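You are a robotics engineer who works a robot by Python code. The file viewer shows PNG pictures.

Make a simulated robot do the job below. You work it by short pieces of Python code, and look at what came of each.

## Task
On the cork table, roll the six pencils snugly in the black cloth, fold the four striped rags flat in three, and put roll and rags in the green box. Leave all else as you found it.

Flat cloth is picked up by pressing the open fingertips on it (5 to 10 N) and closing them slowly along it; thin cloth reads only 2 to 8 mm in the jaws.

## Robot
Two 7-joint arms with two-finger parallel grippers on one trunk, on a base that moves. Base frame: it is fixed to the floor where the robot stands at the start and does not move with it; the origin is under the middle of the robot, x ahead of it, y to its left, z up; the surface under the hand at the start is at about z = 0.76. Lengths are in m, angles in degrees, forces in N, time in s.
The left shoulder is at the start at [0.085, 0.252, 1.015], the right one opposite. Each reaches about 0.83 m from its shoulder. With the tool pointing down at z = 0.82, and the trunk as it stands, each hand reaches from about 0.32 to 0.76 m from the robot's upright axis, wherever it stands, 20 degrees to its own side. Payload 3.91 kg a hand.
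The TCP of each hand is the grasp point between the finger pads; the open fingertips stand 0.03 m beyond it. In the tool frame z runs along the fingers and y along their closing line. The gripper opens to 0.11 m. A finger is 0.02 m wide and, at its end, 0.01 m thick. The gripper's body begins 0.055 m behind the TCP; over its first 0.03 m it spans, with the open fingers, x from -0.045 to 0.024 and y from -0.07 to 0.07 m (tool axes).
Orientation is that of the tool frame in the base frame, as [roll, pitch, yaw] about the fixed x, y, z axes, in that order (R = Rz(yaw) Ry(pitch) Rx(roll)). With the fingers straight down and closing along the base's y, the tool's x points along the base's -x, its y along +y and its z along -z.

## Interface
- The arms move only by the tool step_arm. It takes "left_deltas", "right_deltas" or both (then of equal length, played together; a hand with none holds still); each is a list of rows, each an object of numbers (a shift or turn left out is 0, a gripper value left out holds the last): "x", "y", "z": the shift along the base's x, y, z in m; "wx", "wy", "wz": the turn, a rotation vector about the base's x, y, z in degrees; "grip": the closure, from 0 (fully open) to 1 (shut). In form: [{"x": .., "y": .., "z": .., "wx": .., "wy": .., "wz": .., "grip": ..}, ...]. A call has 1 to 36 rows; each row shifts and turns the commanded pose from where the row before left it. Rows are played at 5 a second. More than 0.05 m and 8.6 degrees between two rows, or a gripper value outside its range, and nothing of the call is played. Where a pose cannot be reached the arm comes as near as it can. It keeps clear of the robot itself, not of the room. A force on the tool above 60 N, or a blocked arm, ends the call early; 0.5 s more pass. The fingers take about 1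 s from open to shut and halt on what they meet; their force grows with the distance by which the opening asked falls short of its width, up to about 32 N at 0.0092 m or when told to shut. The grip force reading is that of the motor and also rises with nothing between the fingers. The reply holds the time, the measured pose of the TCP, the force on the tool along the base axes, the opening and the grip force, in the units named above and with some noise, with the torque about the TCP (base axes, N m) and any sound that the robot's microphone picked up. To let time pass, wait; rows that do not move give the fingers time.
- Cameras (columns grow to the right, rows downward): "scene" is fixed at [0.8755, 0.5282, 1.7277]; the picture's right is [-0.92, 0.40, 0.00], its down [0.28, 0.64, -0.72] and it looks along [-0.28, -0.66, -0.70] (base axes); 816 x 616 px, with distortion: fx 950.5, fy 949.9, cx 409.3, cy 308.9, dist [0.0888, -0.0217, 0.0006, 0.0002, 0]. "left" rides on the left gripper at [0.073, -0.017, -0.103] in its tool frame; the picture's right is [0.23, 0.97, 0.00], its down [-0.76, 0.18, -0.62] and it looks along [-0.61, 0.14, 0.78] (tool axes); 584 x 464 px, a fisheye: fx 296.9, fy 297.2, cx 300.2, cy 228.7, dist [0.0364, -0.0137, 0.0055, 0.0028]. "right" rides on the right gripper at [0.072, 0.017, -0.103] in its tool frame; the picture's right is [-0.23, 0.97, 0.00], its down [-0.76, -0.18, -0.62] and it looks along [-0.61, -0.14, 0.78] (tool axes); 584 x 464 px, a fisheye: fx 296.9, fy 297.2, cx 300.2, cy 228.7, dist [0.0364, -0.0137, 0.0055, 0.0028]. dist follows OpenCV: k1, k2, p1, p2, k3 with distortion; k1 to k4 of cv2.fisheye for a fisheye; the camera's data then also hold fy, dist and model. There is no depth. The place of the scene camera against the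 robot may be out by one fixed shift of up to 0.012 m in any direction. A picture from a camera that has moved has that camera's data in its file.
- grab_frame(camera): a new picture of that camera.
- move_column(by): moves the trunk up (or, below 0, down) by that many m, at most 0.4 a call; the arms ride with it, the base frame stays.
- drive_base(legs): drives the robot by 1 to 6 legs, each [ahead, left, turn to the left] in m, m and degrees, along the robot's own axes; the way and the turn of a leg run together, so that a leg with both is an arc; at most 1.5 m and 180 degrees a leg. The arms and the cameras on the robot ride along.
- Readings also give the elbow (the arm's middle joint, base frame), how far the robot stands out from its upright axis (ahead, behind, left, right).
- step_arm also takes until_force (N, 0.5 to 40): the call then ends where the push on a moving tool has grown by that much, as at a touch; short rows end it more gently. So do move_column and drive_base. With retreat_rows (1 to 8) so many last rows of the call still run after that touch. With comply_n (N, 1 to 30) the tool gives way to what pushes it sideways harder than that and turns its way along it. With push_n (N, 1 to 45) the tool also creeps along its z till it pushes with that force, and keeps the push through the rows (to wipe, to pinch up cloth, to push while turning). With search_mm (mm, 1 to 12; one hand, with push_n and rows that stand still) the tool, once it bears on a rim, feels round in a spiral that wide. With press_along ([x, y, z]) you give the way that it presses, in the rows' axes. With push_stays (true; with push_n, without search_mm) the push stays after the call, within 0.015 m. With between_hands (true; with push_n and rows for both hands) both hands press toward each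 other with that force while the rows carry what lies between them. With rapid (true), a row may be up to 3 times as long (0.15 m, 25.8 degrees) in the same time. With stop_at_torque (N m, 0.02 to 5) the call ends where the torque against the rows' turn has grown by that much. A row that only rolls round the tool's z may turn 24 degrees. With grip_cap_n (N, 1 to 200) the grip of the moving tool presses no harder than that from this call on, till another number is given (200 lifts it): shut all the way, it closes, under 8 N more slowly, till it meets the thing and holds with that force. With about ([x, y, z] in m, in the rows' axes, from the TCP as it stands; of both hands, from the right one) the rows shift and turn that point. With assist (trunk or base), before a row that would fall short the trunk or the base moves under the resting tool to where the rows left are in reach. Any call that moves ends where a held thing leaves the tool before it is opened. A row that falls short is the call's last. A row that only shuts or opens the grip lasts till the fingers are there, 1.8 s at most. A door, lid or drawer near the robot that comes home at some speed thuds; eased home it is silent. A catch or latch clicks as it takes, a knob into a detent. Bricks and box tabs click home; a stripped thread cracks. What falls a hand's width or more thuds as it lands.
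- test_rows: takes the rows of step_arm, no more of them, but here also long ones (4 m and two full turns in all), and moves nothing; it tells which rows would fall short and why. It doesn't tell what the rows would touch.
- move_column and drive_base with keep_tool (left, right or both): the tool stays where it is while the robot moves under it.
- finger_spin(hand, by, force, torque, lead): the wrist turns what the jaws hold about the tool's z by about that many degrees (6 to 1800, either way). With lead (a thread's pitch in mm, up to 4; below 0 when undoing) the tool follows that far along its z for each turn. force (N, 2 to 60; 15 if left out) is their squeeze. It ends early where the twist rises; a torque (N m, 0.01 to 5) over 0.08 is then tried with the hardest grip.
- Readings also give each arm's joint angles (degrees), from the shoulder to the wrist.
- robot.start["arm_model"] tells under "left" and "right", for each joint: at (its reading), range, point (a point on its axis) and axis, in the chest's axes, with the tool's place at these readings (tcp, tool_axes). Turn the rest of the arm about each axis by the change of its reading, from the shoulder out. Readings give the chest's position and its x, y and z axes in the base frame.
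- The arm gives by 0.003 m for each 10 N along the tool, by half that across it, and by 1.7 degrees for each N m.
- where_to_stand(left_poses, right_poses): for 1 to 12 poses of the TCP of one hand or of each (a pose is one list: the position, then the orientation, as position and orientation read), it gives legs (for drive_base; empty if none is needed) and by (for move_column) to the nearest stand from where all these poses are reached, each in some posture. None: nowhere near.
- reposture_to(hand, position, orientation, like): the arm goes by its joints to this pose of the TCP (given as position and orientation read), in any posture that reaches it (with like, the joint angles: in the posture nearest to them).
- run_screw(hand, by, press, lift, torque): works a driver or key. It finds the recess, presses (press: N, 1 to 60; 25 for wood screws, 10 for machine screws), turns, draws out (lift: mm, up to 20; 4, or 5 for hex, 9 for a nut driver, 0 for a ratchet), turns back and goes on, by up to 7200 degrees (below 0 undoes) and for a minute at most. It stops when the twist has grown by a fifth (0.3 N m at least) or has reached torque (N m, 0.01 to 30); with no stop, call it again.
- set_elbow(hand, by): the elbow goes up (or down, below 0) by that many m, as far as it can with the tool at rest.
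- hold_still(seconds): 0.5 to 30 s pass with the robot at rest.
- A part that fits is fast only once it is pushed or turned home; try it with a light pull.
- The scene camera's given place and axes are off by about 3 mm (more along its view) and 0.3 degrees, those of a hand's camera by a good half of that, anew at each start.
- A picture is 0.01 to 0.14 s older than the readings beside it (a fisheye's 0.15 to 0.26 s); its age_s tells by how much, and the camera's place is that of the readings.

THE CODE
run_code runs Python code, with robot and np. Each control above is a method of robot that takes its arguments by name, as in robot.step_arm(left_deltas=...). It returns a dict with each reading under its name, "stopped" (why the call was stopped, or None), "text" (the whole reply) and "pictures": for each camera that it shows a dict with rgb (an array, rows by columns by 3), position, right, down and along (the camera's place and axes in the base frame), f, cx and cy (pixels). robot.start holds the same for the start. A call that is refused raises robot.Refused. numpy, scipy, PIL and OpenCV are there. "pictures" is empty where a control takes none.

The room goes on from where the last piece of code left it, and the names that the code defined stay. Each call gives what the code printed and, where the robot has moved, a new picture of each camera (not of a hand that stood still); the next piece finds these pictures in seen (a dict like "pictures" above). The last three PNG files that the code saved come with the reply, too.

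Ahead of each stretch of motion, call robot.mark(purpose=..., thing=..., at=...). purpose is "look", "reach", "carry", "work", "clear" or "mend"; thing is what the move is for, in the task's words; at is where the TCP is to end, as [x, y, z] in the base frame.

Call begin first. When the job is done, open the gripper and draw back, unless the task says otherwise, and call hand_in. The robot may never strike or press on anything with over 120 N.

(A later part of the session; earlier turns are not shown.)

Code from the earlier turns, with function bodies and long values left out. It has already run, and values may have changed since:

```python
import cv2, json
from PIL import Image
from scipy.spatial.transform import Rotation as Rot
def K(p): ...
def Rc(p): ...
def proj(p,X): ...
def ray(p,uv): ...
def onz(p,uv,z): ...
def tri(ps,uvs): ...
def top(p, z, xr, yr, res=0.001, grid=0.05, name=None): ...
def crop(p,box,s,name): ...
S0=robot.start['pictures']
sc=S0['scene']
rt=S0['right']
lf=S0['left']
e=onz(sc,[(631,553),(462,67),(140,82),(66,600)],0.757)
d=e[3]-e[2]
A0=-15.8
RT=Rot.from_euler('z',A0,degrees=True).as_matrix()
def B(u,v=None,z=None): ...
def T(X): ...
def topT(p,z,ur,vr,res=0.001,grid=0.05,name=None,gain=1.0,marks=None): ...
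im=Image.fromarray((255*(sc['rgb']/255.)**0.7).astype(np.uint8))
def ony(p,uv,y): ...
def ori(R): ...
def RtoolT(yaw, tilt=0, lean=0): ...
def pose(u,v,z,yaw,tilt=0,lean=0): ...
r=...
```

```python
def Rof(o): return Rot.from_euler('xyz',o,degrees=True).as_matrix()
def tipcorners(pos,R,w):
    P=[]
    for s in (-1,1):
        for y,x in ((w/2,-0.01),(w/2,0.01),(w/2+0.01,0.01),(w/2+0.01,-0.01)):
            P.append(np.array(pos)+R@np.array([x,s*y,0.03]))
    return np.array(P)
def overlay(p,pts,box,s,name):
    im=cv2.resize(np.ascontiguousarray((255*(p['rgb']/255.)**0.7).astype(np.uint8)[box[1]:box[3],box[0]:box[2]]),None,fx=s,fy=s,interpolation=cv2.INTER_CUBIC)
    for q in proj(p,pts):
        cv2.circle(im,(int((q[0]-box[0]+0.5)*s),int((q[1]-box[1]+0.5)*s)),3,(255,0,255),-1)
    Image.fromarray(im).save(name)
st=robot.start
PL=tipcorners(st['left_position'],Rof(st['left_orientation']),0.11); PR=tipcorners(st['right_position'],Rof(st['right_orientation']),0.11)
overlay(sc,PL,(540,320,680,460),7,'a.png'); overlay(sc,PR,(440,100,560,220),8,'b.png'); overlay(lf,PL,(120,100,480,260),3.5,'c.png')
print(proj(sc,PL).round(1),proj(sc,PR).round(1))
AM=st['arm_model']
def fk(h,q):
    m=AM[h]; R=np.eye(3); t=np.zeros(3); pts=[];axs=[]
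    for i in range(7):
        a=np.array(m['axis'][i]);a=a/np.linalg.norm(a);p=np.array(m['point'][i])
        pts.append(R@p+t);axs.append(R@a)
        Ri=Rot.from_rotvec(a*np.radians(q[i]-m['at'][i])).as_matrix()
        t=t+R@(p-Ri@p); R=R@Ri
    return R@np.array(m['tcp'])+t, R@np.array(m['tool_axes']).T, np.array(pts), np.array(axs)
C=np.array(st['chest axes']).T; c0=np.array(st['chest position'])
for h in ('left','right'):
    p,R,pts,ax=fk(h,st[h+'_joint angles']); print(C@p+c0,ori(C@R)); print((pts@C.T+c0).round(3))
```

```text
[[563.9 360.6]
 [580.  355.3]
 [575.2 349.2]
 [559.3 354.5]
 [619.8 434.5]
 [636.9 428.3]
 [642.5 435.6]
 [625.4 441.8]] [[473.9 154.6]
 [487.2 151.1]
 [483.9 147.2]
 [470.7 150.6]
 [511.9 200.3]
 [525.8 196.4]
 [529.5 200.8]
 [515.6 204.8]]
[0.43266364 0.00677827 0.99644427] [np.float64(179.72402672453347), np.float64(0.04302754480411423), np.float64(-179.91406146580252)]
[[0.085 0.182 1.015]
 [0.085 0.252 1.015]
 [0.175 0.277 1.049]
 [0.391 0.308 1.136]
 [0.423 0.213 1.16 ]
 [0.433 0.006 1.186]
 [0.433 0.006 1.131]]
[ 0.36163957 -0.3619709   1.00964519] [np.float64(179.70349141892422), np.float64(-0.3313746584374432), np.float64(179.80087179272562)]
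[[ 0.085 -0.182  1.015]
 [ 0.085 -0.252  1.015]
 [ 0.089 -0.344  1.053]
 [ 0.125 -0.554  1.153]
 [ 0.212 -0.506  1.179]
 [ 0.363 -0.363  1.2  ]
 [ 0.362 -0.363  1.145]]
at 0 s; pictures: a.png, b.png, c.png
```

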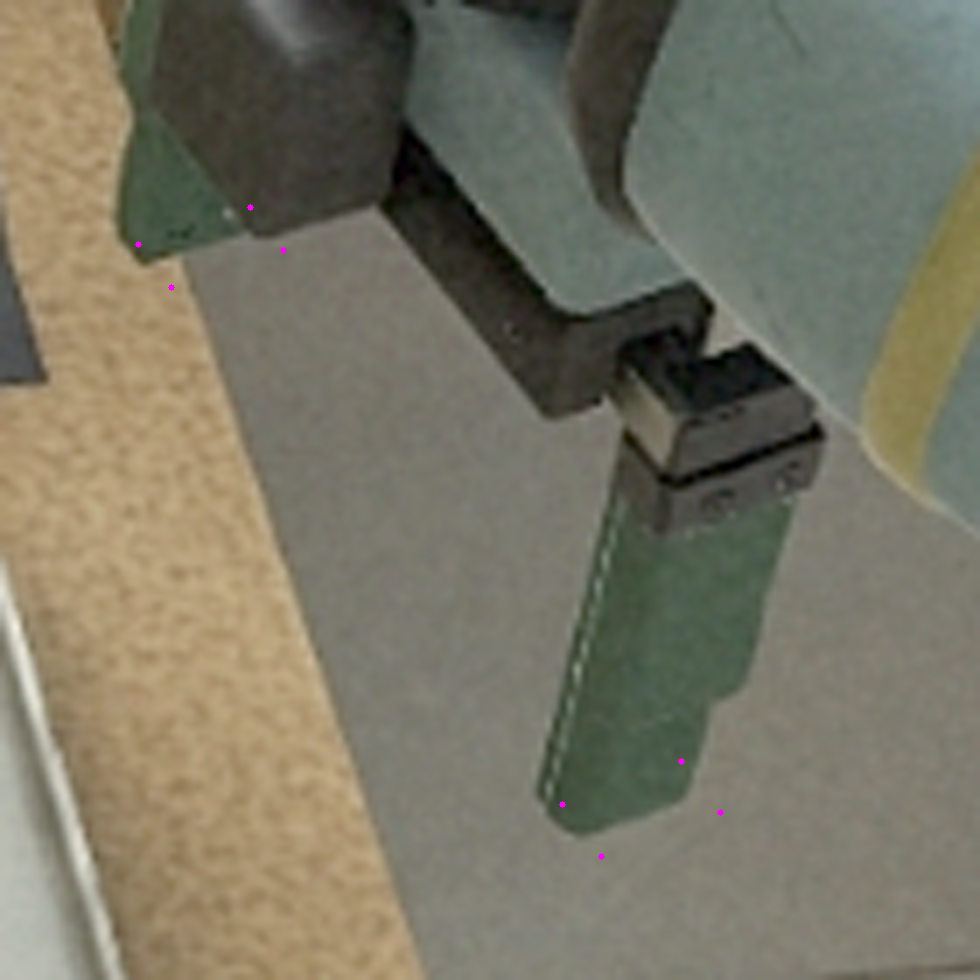

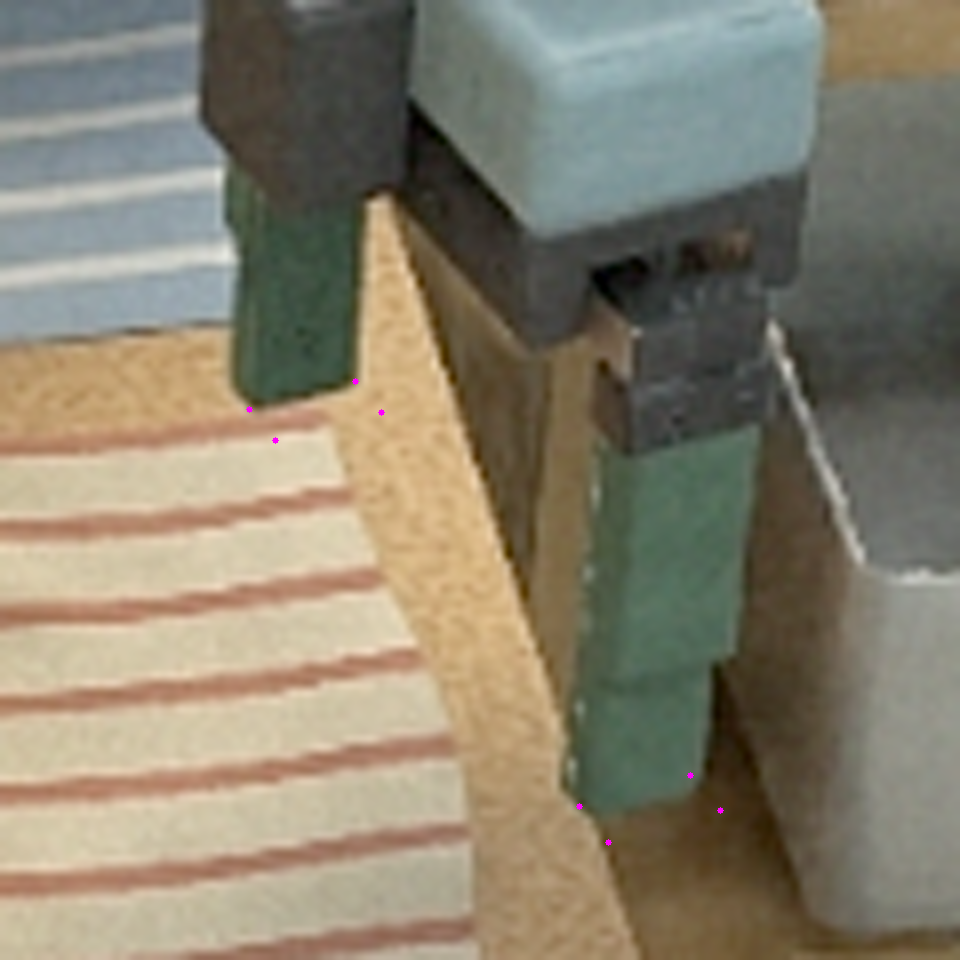

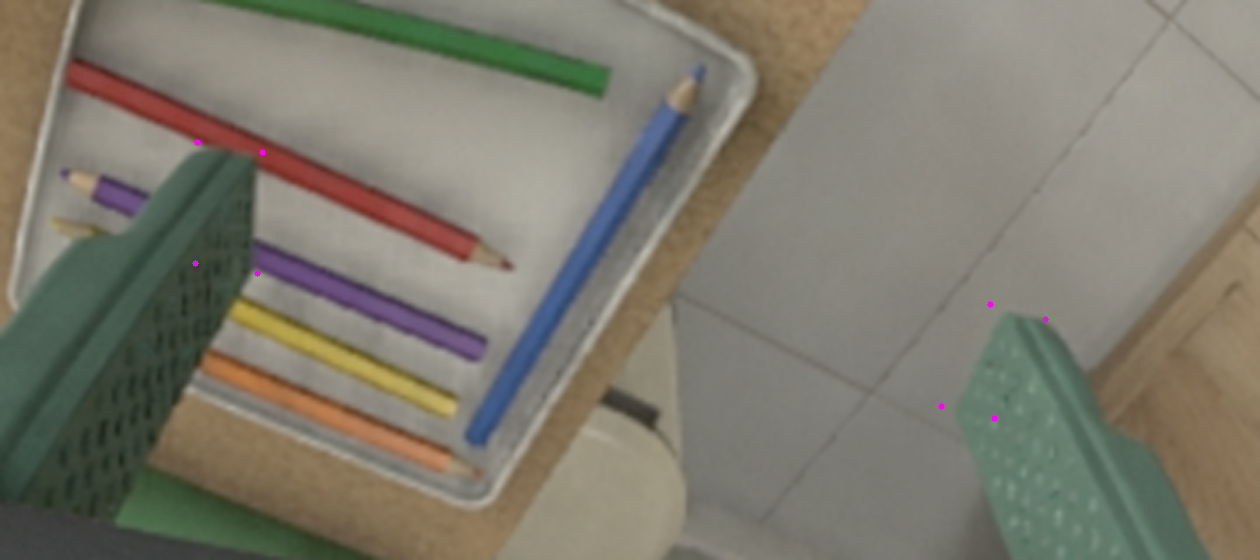

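```python
crop({'rgb':(255*(rt['rgb']/255.)**0.55).astype(np.uint8)},(0,0,200,90),6,'a.png')
crop({'rgb':(255*(sc['rgb']/255.)**0.55).astype(np.uint8)},(470,60,690,320),4.5,'b.png')
for z in (0,0.1,0.2,0.3,0.4,0.6):
    print(z,T(onz(rt,[(142,10),(70,30),(25,18),(10,38)],z)).round(2).tolist(), T(onz(sc,[(527,228),(545,108),(655,97),(540,290)],z)).round(2).tolist())
```

```text
0 [[0.27, -0.82, 0.0], [0.28, -1.17, 0.0], [0.16, -1.42, 0.0], [0.22, -1.55, 0.0]] [[0.09, -1.29, 0.0], [-0.11, -1.9, 0.0], [-0.48, -1.91, 0.0], [0.11, -1.04, 0.0]]
0.1 [[0.28, -0.77, 0.1], [0.29, -1.09, 0.1], [0.18, -1.32, 0.1], [0.24, -1.43, 0.1]] [[0.12, -1.18, 0.1], [-0.06, -1.74, 0.1], [-0.41, -1.75, 0.1], [0.14, -0.93, 0.1]]
0.2 [[0.29, -0.72, 0.2], [0.3, -1.01, 0.2], [0.2, -1.21, 0.2], [0.25, -1.31, 0.2]] [[0.16, -1.06, 0.2], [-0.01, -1.59, 0.2], [-0.35, -1.6, 0.2], [0.18, -0.83, 0.2]]
0.3 [[0.3, -0.67, 0.3], [0.3, -0.92, 0.3], [0.22, -1.11, 0.3], [0.26, -1.2, 0.3]] [[0.19, -0.94, 0.3], [0.03, -1.44, 0.3], [-0.28, -1.45, 0.3], [0.21, -0.73, 0.3]]
0.4 [[0.31, -0.62, 0.4], [0.31, -0.84, 0.4], [0.24, -1.0, 0.4], [0.28, -1.08, 0.4]] [[0.23, -0.82, 0.4], [0.08, -1.28, 0.4], [-0.21, -1.29, 0.4], [0.25, -0.62, 0.4]]
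0.6 [[0.32, -0.52, 0.6], [0.33, -0.68, 0.6], [0.28, -0.79, 0.6], [0.3, -0.85, 0.6]] [[0.3, -0.59, 0.6], [0.17, -0.98, 0.6], [-0.07, -0.99, 0.6], [0.31, -0.42, 0.6]]
at 0 s; pictures: a.png, b.png
```

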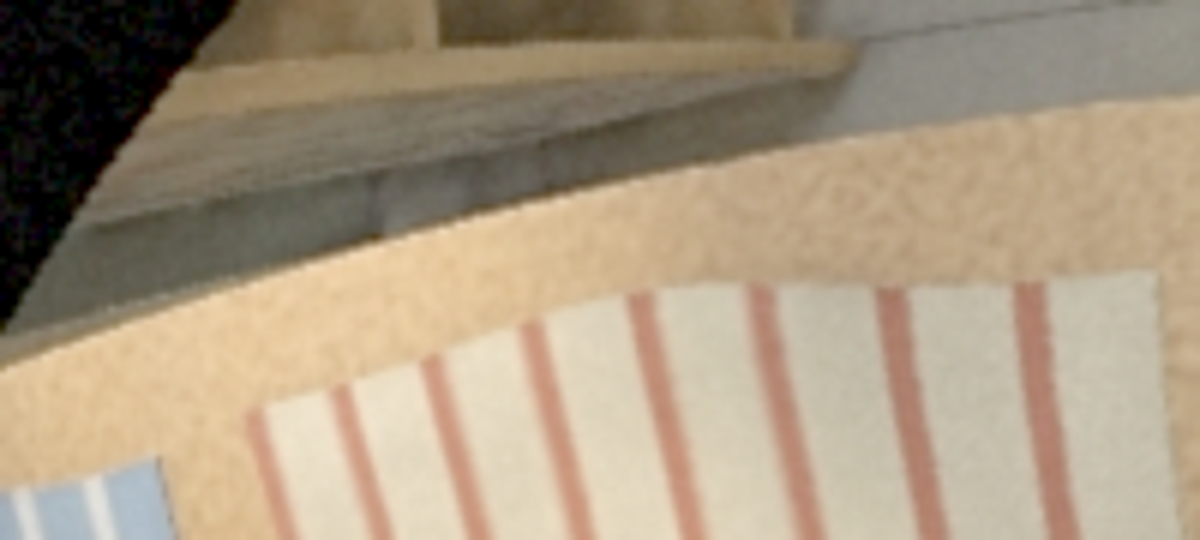

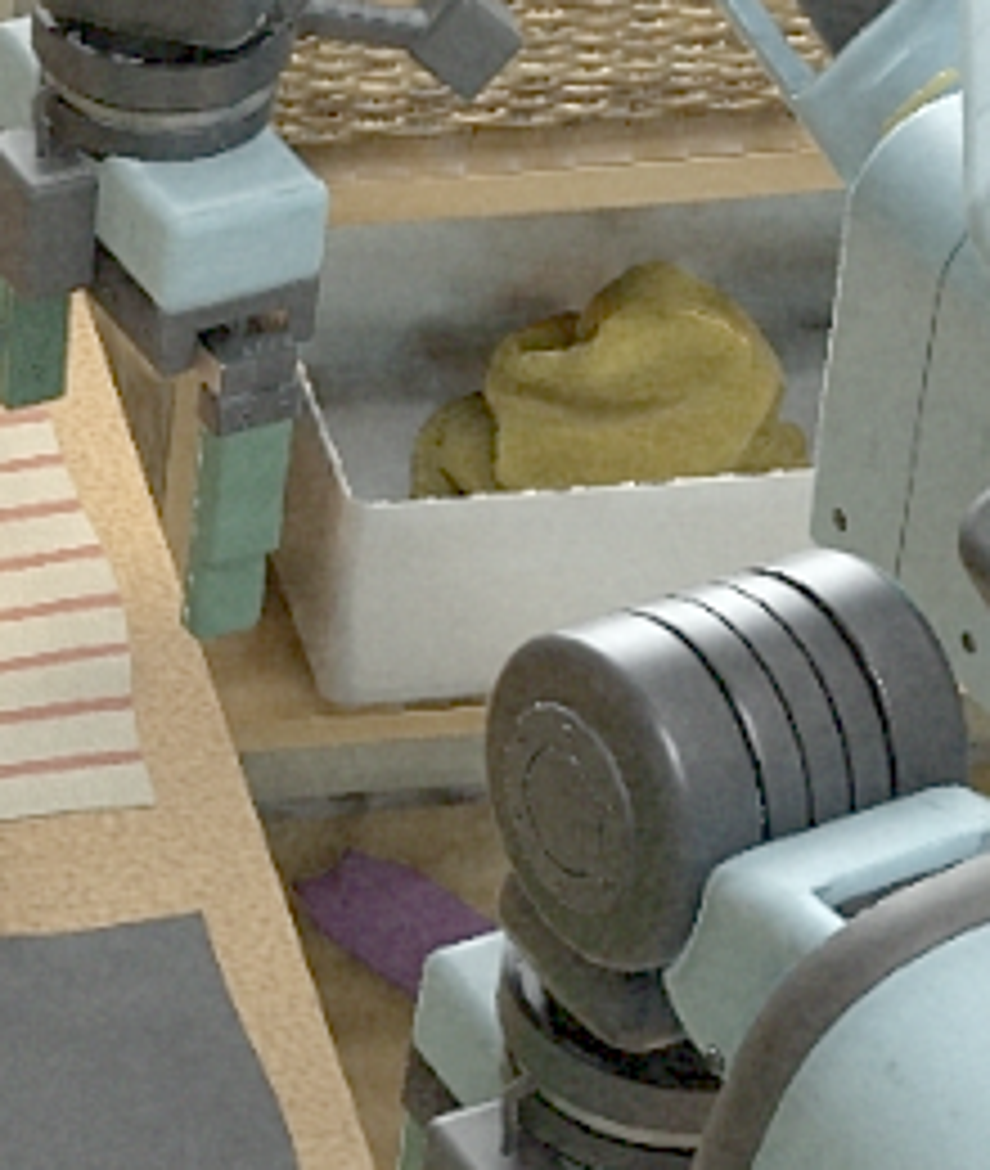

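```python
def ik(h,p,R,q0,C,c0,it=80):
    q=np.array(q0,float); lo,hi=np.array(AM[h]['range']).T
    pc=C.T@(np.array(p)-c0); Rc_=C.T@R
    for _ in range(it):
        pp,RR,pts,ax=fk(h,q)
        e=np.r_[pc-pp,0.3*Rot.from_matrix(Rc_@RR.T).as_rotvec()]
        if np.linalg.norm(e)<2e-4: break
        J=np.r_[np.cross(ax,pp-pts).T,0.3*ax.T]
        m=np.minimum(q-lo,hi-q); W=np.diag(np.clip(m/15,0.02,1))
        dq=W@J.T@np.linalg.solve(J@W@J.T+1e-4*np.eye(6),e)
        dq=np.degrees(dq); dq*=min(1,10/np.abs(dq).max()); q=np.clip(q+dq,lo,hi)
    return q,float(np.linalg.norm(e)),pts[3]@C.T+c0
def chest_at(u,v,hd=0):
    Rz=RT@Rot.from_euler('z',hd,degrees=True).as_matrix()
    return Rz@C,B(u,v,0)+Rz@c0
def chain(h,q,stand,poses,n=6):
    Cc,cc=chest_at(*stand); prev=None
    for P in poses:
        P=np.array(list(P)+[0]*(6-len(P)),float)
        for s in (np.linspace(0,1,n+1)[1:] if prev is not None else [1]):
            Q=P if prev is None else prev+(P-prev)*s
            q,e,el=ik(h,B(*Q[:3]),RtoolT(*Q[3:]),q,Cc,cc)
        prev=P; print(h,P,q.round(0),'err %.3f'%e,'elbow',T(el).round(2))
    return q
SA=(0.06,-0.14,0)
q=chain('left',st['left_joint angles'],SA,[(0.49,-0.135,1.0,180),(0.47,0.05,0.79,280),(0.625,0.07,0.79,270),(0.58,-0.2,0.79,270),(0.52,0.16,0.79,360),(0.58,-0.2,0.79,450),(0.66,-0.145,0.79,450),(0.56,-0.145,0.79,450,25),(0.54,-0.145,0.78,450,-55),(0.45,-0.145,0.79,450,25),(0.43,-0.145,0.78,450,-55)])
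q=chain('right',st['right_joint angles'],SA,[(0.42,-0.5,1.0,180),(0.55,-0.35,0.9,45),(0.66,-0.261,0.79,-90),(0.56,-0.261,0.79,-90,25),(0.54,-0.261,0.78,-90,-55),(0.45,-0.261,0.79,-90,25),(0.43,-0.261,0.78,-90,-55)])
```

```text
left [ 4.90e-01 -1.35e-01  1.00e+00  1.80e+02  0.00e+00  0.00e+00] [146.  15. -84. 100. -67.  98. -92.] err 0.000 elbow [0.45 0.17 1.14]
left [4.7e-01 5.0e-02 7.9e-01 2.8e+02 0.0e+00 0.0e+00] [ 135.   48. -109.  129.  -91.   77.   -0.] err 0.000 elbow [0.39 0.34 1.05]
left [6.25e-01 7.00e-02 7.90e-01 2.70e+02 0.00e+00 0.00e+00] [ 132.   38. -107.   93.  -85.   78.  -36.] err 0.000 elbow [0.42 0.29 1.04]
left [ 5.8e-01 -2.0e-01  7.9e-01  2.7e+02  0.0e+00  0.0e+00] [ 130.    1. -103.   78.  -82.   79.  -14.] err 0.000 elbow [0.48 0.09 1.04]
left [5.2e-01 1.6e-01 7.9e-01 3.6e+02 0.0e+00 0.0e+00] [ 140.   61. -115.  118.  -89.   77.   56.] err 0.000 elbow [0.33 0.39 1.05]
left [ 5.8e-01 -2.0e-01  7.9e-01  4.5e+02  0.0e+00  0.0e+00] [ 133.   -0. -107.   78.  -78.   75.  165.] err 0.000 elbow [0.48 0.08 1.05]
left [ 6.60e-01 -1.45e-01  7.90e-01  4.50e+02  0.00e+00  0.00e+00] [ 130.    2. -107.   63.  -78.   78.  149.] err 0.000 elbow [0.48 0.1  1.04]
left [ 5.60e-01 -1.45e-01  7.90e-01  4.50e+02  2.50e+01  0.00e+00] [ 127.    5. -102.   69.  -62.   91.  152.] err 0.000 elbow [0.48 0.11 1.02]
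left [ 5.40e-01 -1.45e-01  7.80e-01  4.50e+02 -5.50e+01  0.00e+00] [ 162.  -23. -142.  120.   50.  -63.   71.] err 0.000 elbow [ 0.4  -0.04  1.18]
left [ 4.50e-01 -1.45e-01  7.90e-01  4.50e+02  2.50e+01  0.00e+00] [ 152.   -0. -131.   98.  147.  -59.  -30.] err 0.000 elbow [0.45 0.09 1.15]
left [ 4.30e-01 -1.45e-01  7.80e-01  4.50e+02 -5.50e+01  0.00e+00] [ 154.  -23. -129.  132.   54.  -87.   74.] err 0.000 elbow [ 0.41 -0.04  1.14]
right [  0.42  -0.5    1.   180.     0.     0.  ] [  29.  112.   30.  126.  -59.   95. -135.] err 0.000 elbow [ 0.18 -0.7   1.15]
right [ 0.55 -0.35  0.9  45.    0.    0.  ] [ -7. 147.  41. 111. -56.  63.   7.] err 0.000 elbow [ 0.36 -0.56  1.21]
right [  0.66   -0.261   0.79  -90.      0.      0.   ] [-59. 147.  90.  81. -93.  88. 147.] err 0.090 elbow [ 0.44 -0.55  0.99]
right [  0.56   -0.261   0.79  -90.     25.      0.   ] [-61. 147.  90.  86. -74.  99. 151.] err 0.064 elbow [ 0.44 -0.55  0.98]
right [  0.54   -0.261   0.78  -90.    -55.      0.   ] [ -66.  143.   84.  136. -164.   98.  172.] err 0.106 elbow [ 0.42 -0.57  0.96]
right [  0.45   -0.261   0.79  -90.     25.      0.   ] [-65. 146.  93. 111. -74.  96. 169.] err 0.000 elbow [ 0.43 -0.55  0.96]
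right [  0.43   -0.261   0.78  -90.    -55.      0.   ] [ -66.  147.   81.  144. -164.  115.  172.] err 0.157 elbow [ 0.43 -0.55  0.95]
at 0 s; pictures: none, as the robot has not moved
```

```python
np.set_printoptions(suppress=True,linewidth=160)
from scipy.optimize import least_squares
def ikbest(h,p,R,q0,C,c0,ez=None,we=0.05):
    lo,hi=np.array(AM[h]['range']).T; pc=C.T@(np.array(p)-c0); Rc_=C.T@R
    def f(q):
        pp,RR,pts,ax=fk(h,q); el=pts[3]@C.T+c0
        m=np.minimum(q-lo,hi-q)
        return np.r_[(pc-pp)*10,3*Rot.from_matrix(Rc_@RR.T).as_rotvec(),0.02*np.exp(-m/20),we*(el[2]-(ez or 1.06))]
    s=least_squares(f,np.clip(q0,lo+1,hi-1),bounds=(lo,hi))
    pp,RR,pts,ax=fk(h,s.x)
    return s.x,np.linalg.norm(s.fun[:6])/10,pts[3]@C.T+c0,np.minimum(s.x-lo,hi-s.x).min()
Cc,cc=chest_at(0.06,-0.16,0)
for h,v,yaw,seeds in (('left',-0.145,90,[[130,10,-105,90,-78,78,140],[130,10,-105,90,100,-78,-30]]),('right',-0.261,-90,[[130,10,105,90,-78,78,140],[130,10,105,90,100,-78,-30],[130,10,105,90,78,78,140],[130,10,105,90,-100,-78,-30]])):
    for s in seeds:
        print(h,s)
        for (u,z,t) in ((0.66,0.79,0),(0.56,0.79,25),(0.54,0.78,-55),(0.45,0.79,25),(0.43,0.78,-55)):
            q,e,el,m=ikbest(h,B(u,v,z),RtoolT(yaw,t),np.array(s,float),Cc,cc)
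            print('  ',u,t,q.round(0),'%.4f'%e,T(el).round(2),'margin %.0f'%m)
```

```text
left [130, 10, -105, 90, -78, 78, 140]
   0.66 0 [ 130.    6. -106.   67.  -79.   78.  149.] 0.0000 [0.48 0.1  1.04] margin 23
   0.56 25 [ 133.    6. -114.   73.  -52.   84.  147.] 0.0000 [0.48 0.1  1.05] margin 25
   0.54 -55 [  96.   18.  -81.  122. -164.  105.  172.] 0.0450 [0.43 0.16 0.86] margin 0
   0.45 25 [ 145.    8. -123.  101.  -45.   65.  158.] 0.0000 [0.46 0.11 1.12] margin 14
   0.43 -55 [  90.   17.  -80.  136. -164.  115.  172.] 0.0831 [0.42 0.16 0.83] margin 0
left [130, 10, -105, 90, 100, -78, -30]
   0.66 0 [ 129.    6. -103.   67.   98.  -80.  -31.] 0.0000 [0.48 0.1  1.03] margin 29
   0.56 25 [ 129.    8. -107.   73.  122.  -88.  -30.] 0.0000 [0.48 0.11 1.03] margin 27
   0.54 -55 [ 130.    8. -119.  123.   31.  -94.   36.] 0.0000 [0.48 0.11 1.03] margin 21
   0.45 25 [ 129.   15. -104.  101.  117.  -80.  -10.] 0.0000 [0.47 0.15 1.03] margin 35
   0.43 -55 [ 138.   -9. -125.  136.   44. -103.   63.] 0.0000 [0.46 0.01 1.07] margin 8
right [130, 10, 105, 90, -78, 78, 140]
   0.66 0 [137. -23. 147.  38.  41.  79.  90.] 0.0807 [ 0.46 -0.3   1.05] margin 0
   0.56 25 [134. -23. 147.  40.  41. 100.  89.] 0.0978 [ 0.46 -0.3   1.04] margin 0
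   0.54 -55 [149. -23. 147. 139. -32. -91. 131.] 0.1968 [ 0.44 -0.3   1.12] margin 0
   0.45 25 [149. -23. 147.  88.  48.  84.  57.] 0.1774 [ 0.44 -0.3   1.12] margin 0
   0.43 -55 [ 134.  -23.  147.  144.  -25. -109.  124.] 0.2013 [ 0.46 -0.3   1.04] margin 0
right [130, 10, 105, 90, 100, -78, -30]
   0.66 0 [109. -23. 147.   2. 164. -80. -57.] 0.2570 [ 0.44 -0.3   0.91] margin 0
   0.56 25 [ 110.  -23.  147.    2.  164. -115.  -84.] 0.3029 [ 0.44 -0.3   0.91] margin 0
   0.54 -55 [149. -23. 147. 139. 148.  91. -49.] 0.1968 [ 0.44 -0.3   1.12] margin 0
   0.45 25 [149. -23. 147.  88.  48.  84.  57.] 0.1774 [ 0.44 -0.3   1.12] margin 0
   0.43 -55 [134. -23. 147. 144. 155. 109. -56.] 0.2013 [ 0.46 -0.3   1.04] margin 0
right [130, 10, 105, 90, 78, 78, 140]
   0.66 0 [137. -23. 147.  38.  41.  79.  90.] 0.0807 [ 0.46 -0.3   1.05] margin 0
   0.56 25 [134. -23. 147.  40.  41. 100.  89.] 0.0978 [ 0.46 -0.3   1.04] margin 0
   0.54 -55 [149. -23. 147. 139. 148.  91. -49.] 0.1968 [ 0.44 -0.3   1.12] margin 0
   0.45 25 [149. -23. 147.  88.  48.  84.  57.] 0.1774 [ 0.44 -0.3   1.12] margin 0
   0.43 -55 [134. -23. 147. 144. 155. 109. -56.] 0.2013 [ 0.46 -0.3   1.04] margin 0
right [130, 10, 105, 90, -100, -78, -30]
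   0.66 0 [ 137.  -23.  147.   38. -139.  -79.  -90.] 0.0806 [ 0.46 -0.3   1.05] margin 0
   0.56 25 [ 134.  -23.  147.   40. -139. -100.  -91.] 0.0977 [ 0.46 -0.3   1.04] margin 0
   0.54 -55 [ 160.  -23.  147.  107.  -73.  -54. -172.] 0.2598 [ 0.42 -0.3   1.17] margin 0
   0.45 25 [ 149.  -23.  147.   88. -132.  -84. -123.] 0.1773 [ 0.44 -0.3   1.12] margin 0
   0.43 -55 [ 170.  -23.  147.  127.  -80.  -58. -172.] 0.3040 [ 0.38 -0.3   1.22] margin 0
at 0 s; pictures: none, as the robot has not moved
```

```python
s=np.array([130,10,-105,90,100,-78,-30.])
for (u,z,t) in ((0.66,0.79,0),(0.56,0.79,25),(0.54,0.78,-55),(0.45,0.79,25),(0.46,0.78,-55)):
    q,e,el,m=ikbest('right',B(u,-0.261,z),RtoolT(-90,t),s,Cc,cc); print('  ',u,t,q.round(0),'%.4f'%e,T(el).round(2),'margin %.0f'%m)
for P in ((0.47,0.05,0.79,100),(0.625,0.07,0.79,90),(0.52,0.16,0.79,180),(0.52,0.16,0.79,0),(0.58,-0.2,0.79,90)):
    q,e,el,m=ikbest('left',B(*P[:3]),RtoolT(P[3]),s,Cc,cc); print('  ',P,q.round(0),'%.4f'%e,T(el).round(2),'margin %.0f'%m)
# reposture previews at the start stand
def preview(h,q0,q1,C_,c_):
    for a in np.linspace(0,1,9):
        p,R,pts,ax=fk(h,np.array(q0)*(1-a)+a*np.array(q1)); print('   ',T(C_@p+c_).round(2),'elbow',T(C_@pts[3]+c_).round(2),'z',T((C_@R)[:,2]).round(1))
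qR,e,el,m=ikbest('right',[0.45,-0.27,0.92],Rot.from_euler('z',15.8,degrees=True).as_matrix()@RtoolT(-90),s,C,c0); print(qR.round(0),e,el,m)
preview('right',st['right_joint angles'],qR,C,c0)
qL,e,el,m=ikbest('left',[0.44,0.21,0.90],Rot.from_euler('z',15.8,degrees=True).as_matrix()@RtoolT(100),s,C,c0); print(qL.round(0),e,el,m)
preview('left',st['left_joint angles'],qL,C,c0)
```

```text
0.66 0 [ 130.   20. -104.   77.   97.  -79.  -34.] 0.0000 [ 0.47 -0.5   1.03] margin 36
   0.56 25 [ 131.   21. -109.   83.  120.  -88.  -34.] 0.0000 [ 0.47 -0.5   1.04] margin 27
   0.54 -55 [ 127.   26. -119.  133.   21.  -93.   29.] 0.0000 [ 0.45 -0.54  1.01] margin 11
   0.45 25 [ 131.   29. -106.  110.  115.  -82.  -15.] 0.0000 [ 0.45 -0.55  1.04] margin 33
   0.46 -55 [ 135.   12. -131.  144.   27. -103.   52.] 0.0027 [ 0.47 -0.46  1.05] margin 0
   (0.47, 0.05, 0.79, 100) [ 131.   52. -104.  129.   87.  -81.   -3.] 0.0000 [0.37 0.34 1.03] margin 15
   (0.625, 0.07, 0.79, 90) [ 130.   41. -103.   94.   93.  -80.  -38.] 0.0000 [0.41 0.29 1.03] margin 35
   (0.52, 0.16, 0.79, 180) [ 129.   65. -101.  118.   88.  -83.   52.] 0.0000 [0.31 0.38 1.02] margin 26
   (0.52, 0.16, 0.79, 0) [ 129.   65. -101.  118.   88.  -83. -128.] 0.0000 [0.31 0.38 1.02] margin 26
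   (0.58, -0.2, 0.79, 90) [ 129.    4. -102.   81.   96.  -79.  -14.] 0.0000 [0.48 0.09 1.03] margin 27
[143.  59. -94. 119. 104. -96. -30.] 6.735692921239491e-06 [ 0.27416742 -0.52098661  1.07348423] 19.494657761177592
    [ 0.45 -0.25  1.01] elbow [ 0.27 -0.5   1.15] z [-0.  0. -1.]
    [ 0.44 -0.18  1.03] elbow [ 0.25 -0.52  1.12] z [-0.1  0.6 -0.8]
    [ 0.47 -0.14  1.11] elbow [ 0.25 -0.53  1.07] z [ 0.   1.  -0.3]
    [ 0.53 -0.15  1.17] elbow [ 0.26 -0.53  1.04] z [0.3 0.9 0.2]
    [ 0.6  -0.17  1.17] elbow [ 0.29 -0.52  1.01] z [0.6 0.7 0.3]
    [ 0.65 -0.16  1.11] elbow [ 0.32 -0.51  1.  ] z [0.8 0.6 0.1]
    [ 0.65 -0.12  1.02] elbow [ 0.36 -0.48  1.  ] z [ 0.7  0.6 -0.4]
    [ 0.59 -0.11  0.94] elbow [ 0.39 -0.45  1.03] z [ 0.4  0.4 -0.8]
    [ 0.51 -0.14  0.92] elbow [ 0.41 -0.43  1.07] z [-0.  0. -1.]
[140.  51. -94. 122. 102. -92.  -9.] 6.0449021799479754e-06 [0.311352   0.4901481  1.07481158] 22.452427698872455
    [0.41 0.12 1.  ] elbow [0.29 0.4  1.14] z [-0.  0. -1.]
    [0.38 0.06 1.01] elbow [0.28 0.43 1.13] z [-0.2 -0.5 -0.9]
    [0.37 0.02 1.07] elbow [0.27 0.45 1.12] z [-0.2 -0.8 -0.5]
    [0.41 0.02 1.14] elbow [0.26 0.47 1.12] z [ 0.  -1.  -0.1]
    [0.48 0.06 1.16] elbow [0.24 0.49 1.11] z [ 0.4 -0.9  0.1]
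    [0.54 0.13 1.12] elbow [0.22 0.51 1.1 ] z [ 0.7 -0.7 -0.1]
    [0.54 0.21 1.03] elbow [0.21 0.53 1.09] z [ 0.8 -0.4 -0.4]
    [0.48 0.27 0.94] elbow [0.19 0.54 1.08] z [ 0.5 -0.1 -0.8]
    [0.37 0.32 0.9 ] elbow [0.17 0.56 1.07] z [-0. -0. -1.]
at 0 s; pictures: none, as the robot has not moved
```

```python
print(T(onz(lf,[(440,205),(500,140),(520,330)],0)).round(2))
LOG=[]; ST=dict(robot.start)
def upd(r,quiet=False):
    global ST
    for k,v in r.items():
        if k!='pictures': ST[k]=v
    LOG.append({k:v for k,v in r.items() if k!='pictures'})
    if r.get('stopped'): print('STOPPED:',r['stopped'])
    if not quiet: show()
    return r
def angles(R):
    Rt=RT.T@R; z=Rt[:,2]
    tilt=np.degrees(np.arctan2(-z[0],np.hypot(z[1],z[2]))); lean=np.degrees(np.arctan2(z[1],-z[2]))
    M=(Rot.from_euler('x',lean,degrees=True).as_matrix()@Rot.from_euler('y',tilt,degrees=True).as_matrix()).T@Rt
    return np.degrees(np.arctan2(M[1,0],M[0,0])),tilt,lean
def tip(h):
    R=Rof(ST[h+'_orientation']); return T(np.array(ST[h+'_position'])+0.03*R[:,2])
def show():
    for h in ('left','right'):
        print(' t=%.1f'%ST['t'],h,'tip',tip(h).round(4),'ang',np.round(angles(Rof(ST[h+'_orientation'])),1),'w %.4f gf %.1f'%(ST[h+'_gripper_width'],ST[h+'_grip_force']),'F',T(ST[h+'_force']).round(1),'q',np.round(ST[h+'_joint angles']).astype(int),'el',T(ST[h+'_elbow']).round(2))
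def stand():
    x,y,hd=ST['robot x, y, heading']; p=T([x,y,0]); return p[0],p[1],hd-A0
def leg_to(u,v,hd,frm=None):
    u0,v0,h0=frm or stand(); ph=np.radians(hd-h0)
    D=Rot.from_euler('z',-h0,degrees=True).as_matrix()[:2,:2]@np.array([u-u0,v-v0])
    V=np.eye(2) if abs(ph)<1e-4 else np.array([[np.sin(ph),-(1-np.cos(ph))],[1-np.cos(ph),np.sin(ph)]])/ph
    a=np.linalg.solve(V,D); return [float(a[0]),float(a[1]),float(hd-h0)]
Rz16=Rot.from_euler('z',15.8,degrees=True).as_matrix()
pL=[0.41,0.20,0.90]; RL=Rz16@RtoolT(101)
qL,e,el,m=ikbest('left',pL,RL,s,C,c0)
robot.mark(purpose='reach',thing='green pencil',at=pL)
upd(robot.reposture_to(hand='left',position=pL,orientation=[float(a) for a in ori(RL)],like=[float(a) for a in qL]))
pR=[0.45,-0.27,0.92]; RR=Rz16@RtoolT(-90)
robot.mark(purpose='reach',thing='black cloth',at=pR)
upd(robot.reposture_to(hand='right',position=pR,orientation=[float(a) for a in ori(RR)],like=[float(a) for a in qR]))
print(ST['text'])
```

```text
[[0.67 1.03 0.  ]
 [0.25 1.05 0.  ]
 [1.18 2.87 0.  ]]
 t=5.6 left tip [0.3395 0.3039 0.87  ] ang [116.8   0.2  -0.1] w 0.1100 gf 0.0 F [0.2 0.1 0. ] q [139  51 -91 128 103 -92  -2] el [0.17 0.56 1.07]
 t=5.6 right tip [ 0.4464 -0.2495  0.9793] ang [-164.3    0.4    0.2] w 0.1100 gf 0.0 F [-0.2 -0.1 -0.3] q [  29  112   31  125  -57   96 -136] el [ 0.27 -0.5   1.15]
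 t=11.2 left tip [0.3398 0.3039 0.87  ] ang [116.8   0.1  -0. ] w 0.1100 gf 0.1 F [ 0.3 -0.   0. ] q [138  51 -90 127 103 -93  -2] el [0.17 0.56 1.07]
 t=11.2 right tip [ 0.5072 -0.1373  0.8894] ang [-74.1   0.1   0.3] w 0.1100 gf 0.0 F [ 0.   0.  -0.2] q [139  59 -90 119 103 -97 -30] el [ 0.41 -0.43  1.06]
t: 11.2
left_position: [0.4098, 0.1999, 0.9]
left_orientation: [-179.9, 0.0, 101.0]
left_force: [0.3, -0.1, 0.0]
left_ft_torque: [0.02, 0.05, 0.0]
left_gripper_width: 0.11
left_grip_force: 0.1
left_joint angles: [138.1, 51.0, -90.3, 127.4, 102.8, -92.8, -2.3]
left_elbow: [0.311, 0.4918, 1.068]
right_position: [0.4506, -0.2704, 0.9194]
right_orientation: [180.0, 0.3, -89.9]
right_force: [0.0, 0.0, -0.2]
right_ft_torque: [0.0, 0.01, 0.0]
right_gripper_width: 0.11
right_grip_force: 0.0
right_joint angles: [139.3, 59.0, -89.9, 118.8, 102.6, -97.0, -29.5]
right_elbow: [0.2759, -0.522, 1.064]
trunk travel left (down, up): [-0.274, 0.24]
robot x, y, heading: [-0.0018, 0.0017, -0.3]
stands out: [0.52, 0.32, 0.55, 0.59]
chest position: [0.0684, 0.0, 1.0266]
chest axes: [[0.82, 0.0, -0.5724], [0.0, 1.0, 0.0], [0.5724, 0.0, 0.82]]
at 11 s; pictures: scene, right, left
```

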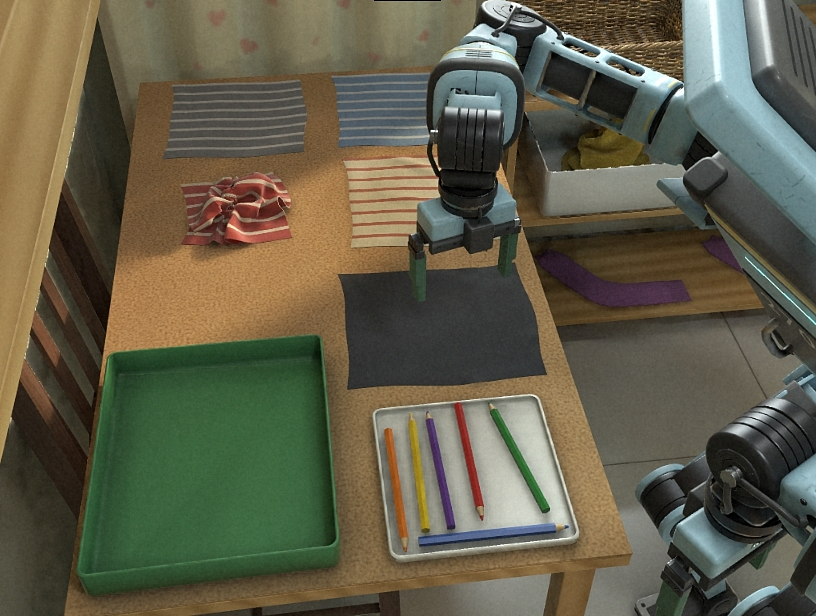

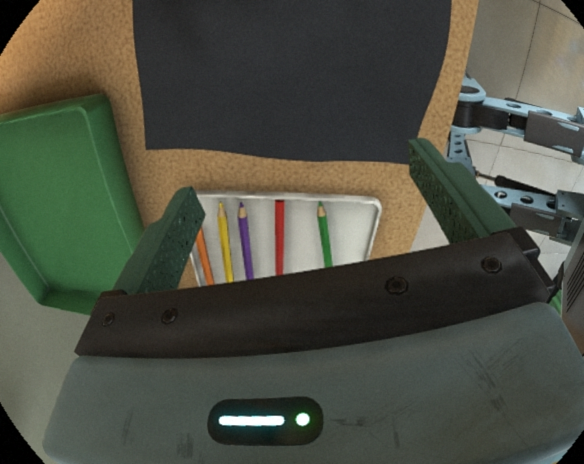

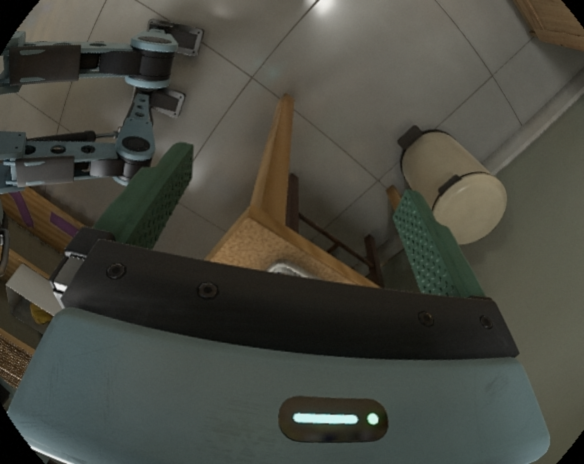

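```python
S1=dict(seen)
print('knee R',tri([S1['left'],S1['right'],S1['scene']],[(153,150),(484,92),(655,487)]))
print('knee L',tri([S1['left'],S1['right']],[(172,65),(468,195)]))
leg=leg_to(0.06,-0.15,0); print(leg)
robot.mark(purpose='reach',thing='green pencil',at=[float(a) for a in B(0.47,0.05,0.90)])
upd(robot.drive_base(legs=[leg])); print(stand(),ST['stands out'])
```

```text
knee R (array([ 0.11621579, -0.14741708,  0.39865966]), [0.05672810959156237, 0.0570634742520681, 0.024487432991515953])
knee L (array([0.13698699, 0.10584362, 0.43146962]), [0.037799608503593075, 0.03779960850359309])
[0.04137067902086643, -0.15863541417896812, -15.5]
 t=13.6 left tip [0.4722 0.0527 0.8701] ang [101.5   0.1  -0. ] w 0.1100 gf 0.0 F [-0.3  0.   0. ] q [138  51 -90 127 103 -93  -2] el [0.37 0.34 1.07]
 t=13.6 right tip [ 0.5166 -0.4166  0.89  ] ang [-89.3  -0.   -0.1] w 0.1100 gf 0.0 F [ 0.1  0.1 -0.3] q [139  59 -90 119 103 -97 -29] el [ 0.35 -0.67  1.06]
(np.float64(0.06318484946560203), np.float64(-0.152040405149451), 0.40000000000000036) [0.52, 0.32, 0.55, 0.59]
at 14 s; pictures: scene, right, left
```

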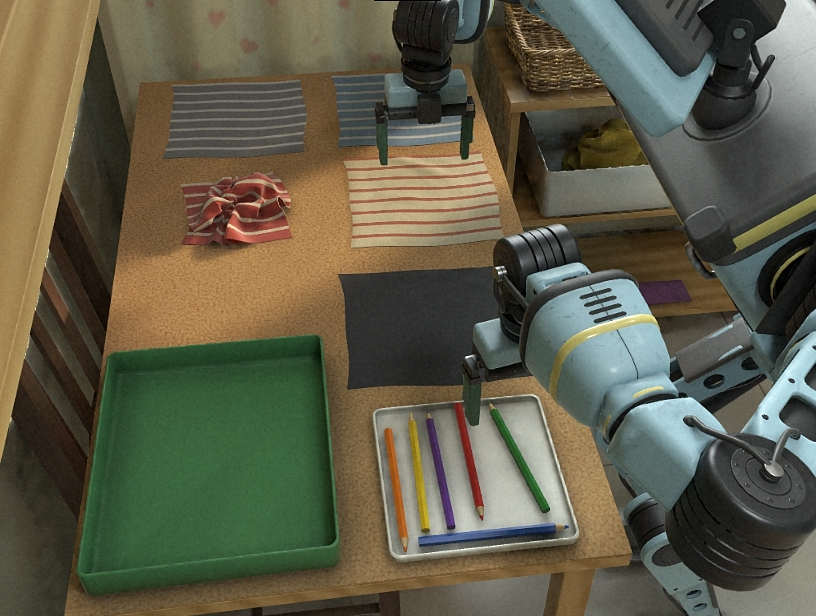

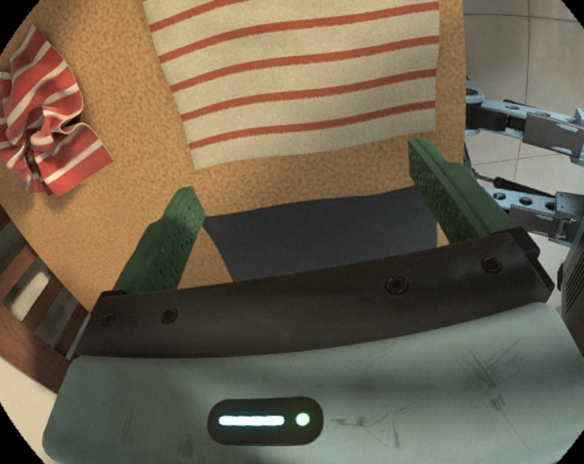

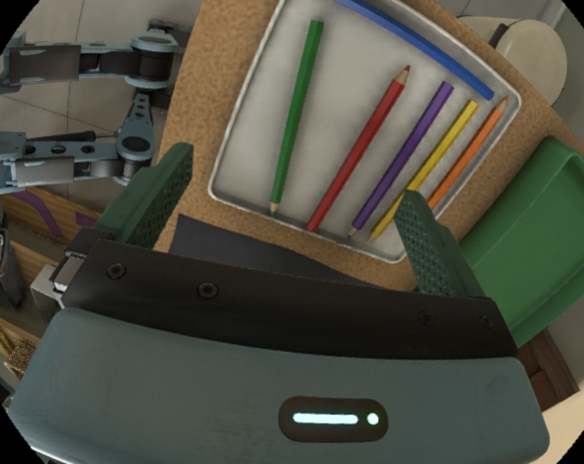

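```python
S2=dict(seen); l2=S2['left']
crop(l2,(190,0,540,280),3.5,'a.png')
topT(l2,0.764,(0.39,0.67),(-0.1,0.2),0.0003,grid=0.02,name='t1.png',gain=1.3)
topT(S1['right'],0.764,(0.36,0.70),(-0.2,0.1),0.0004,grid=0.02,name='t2.png',gain=1.3)
for nm,a,b,c in (('red tip',(408.5,66),(266.5,176.3),(482,520.5)),('green tip',(273.5,214),(149.5,90.6),(489,401.5)),('purple tip',(348.5,238),(137.3,149.5),(427.5,411))):
    X,r=tri([l2,lf],[a,b]); X2,r2=tri([l2,sc],[a,c]); print(nm,T(X).round(4),np.round(r,4),T(X2).round(4),np.round(r2,4))
```

```text
red tip [0.5179 0.134  0.7891] [0.0028 0.0028] [0.5295 0.1323 0.7642] [0.0008 0.0008]
green tip [ 0.482  -0.0319  0.7825] [0.0022 0.0022] [ 0.487  -0.0451  0.7659] [0.0002 0.0002]
purple tip [ 0.5562 -0.0244  0.7891] [0.0014 0.0014] [ 0.5697 -0.0399  0.7666] [0.0008 0.0008]
at 14 s; pictures: a.png, t1.png, t2.png
```

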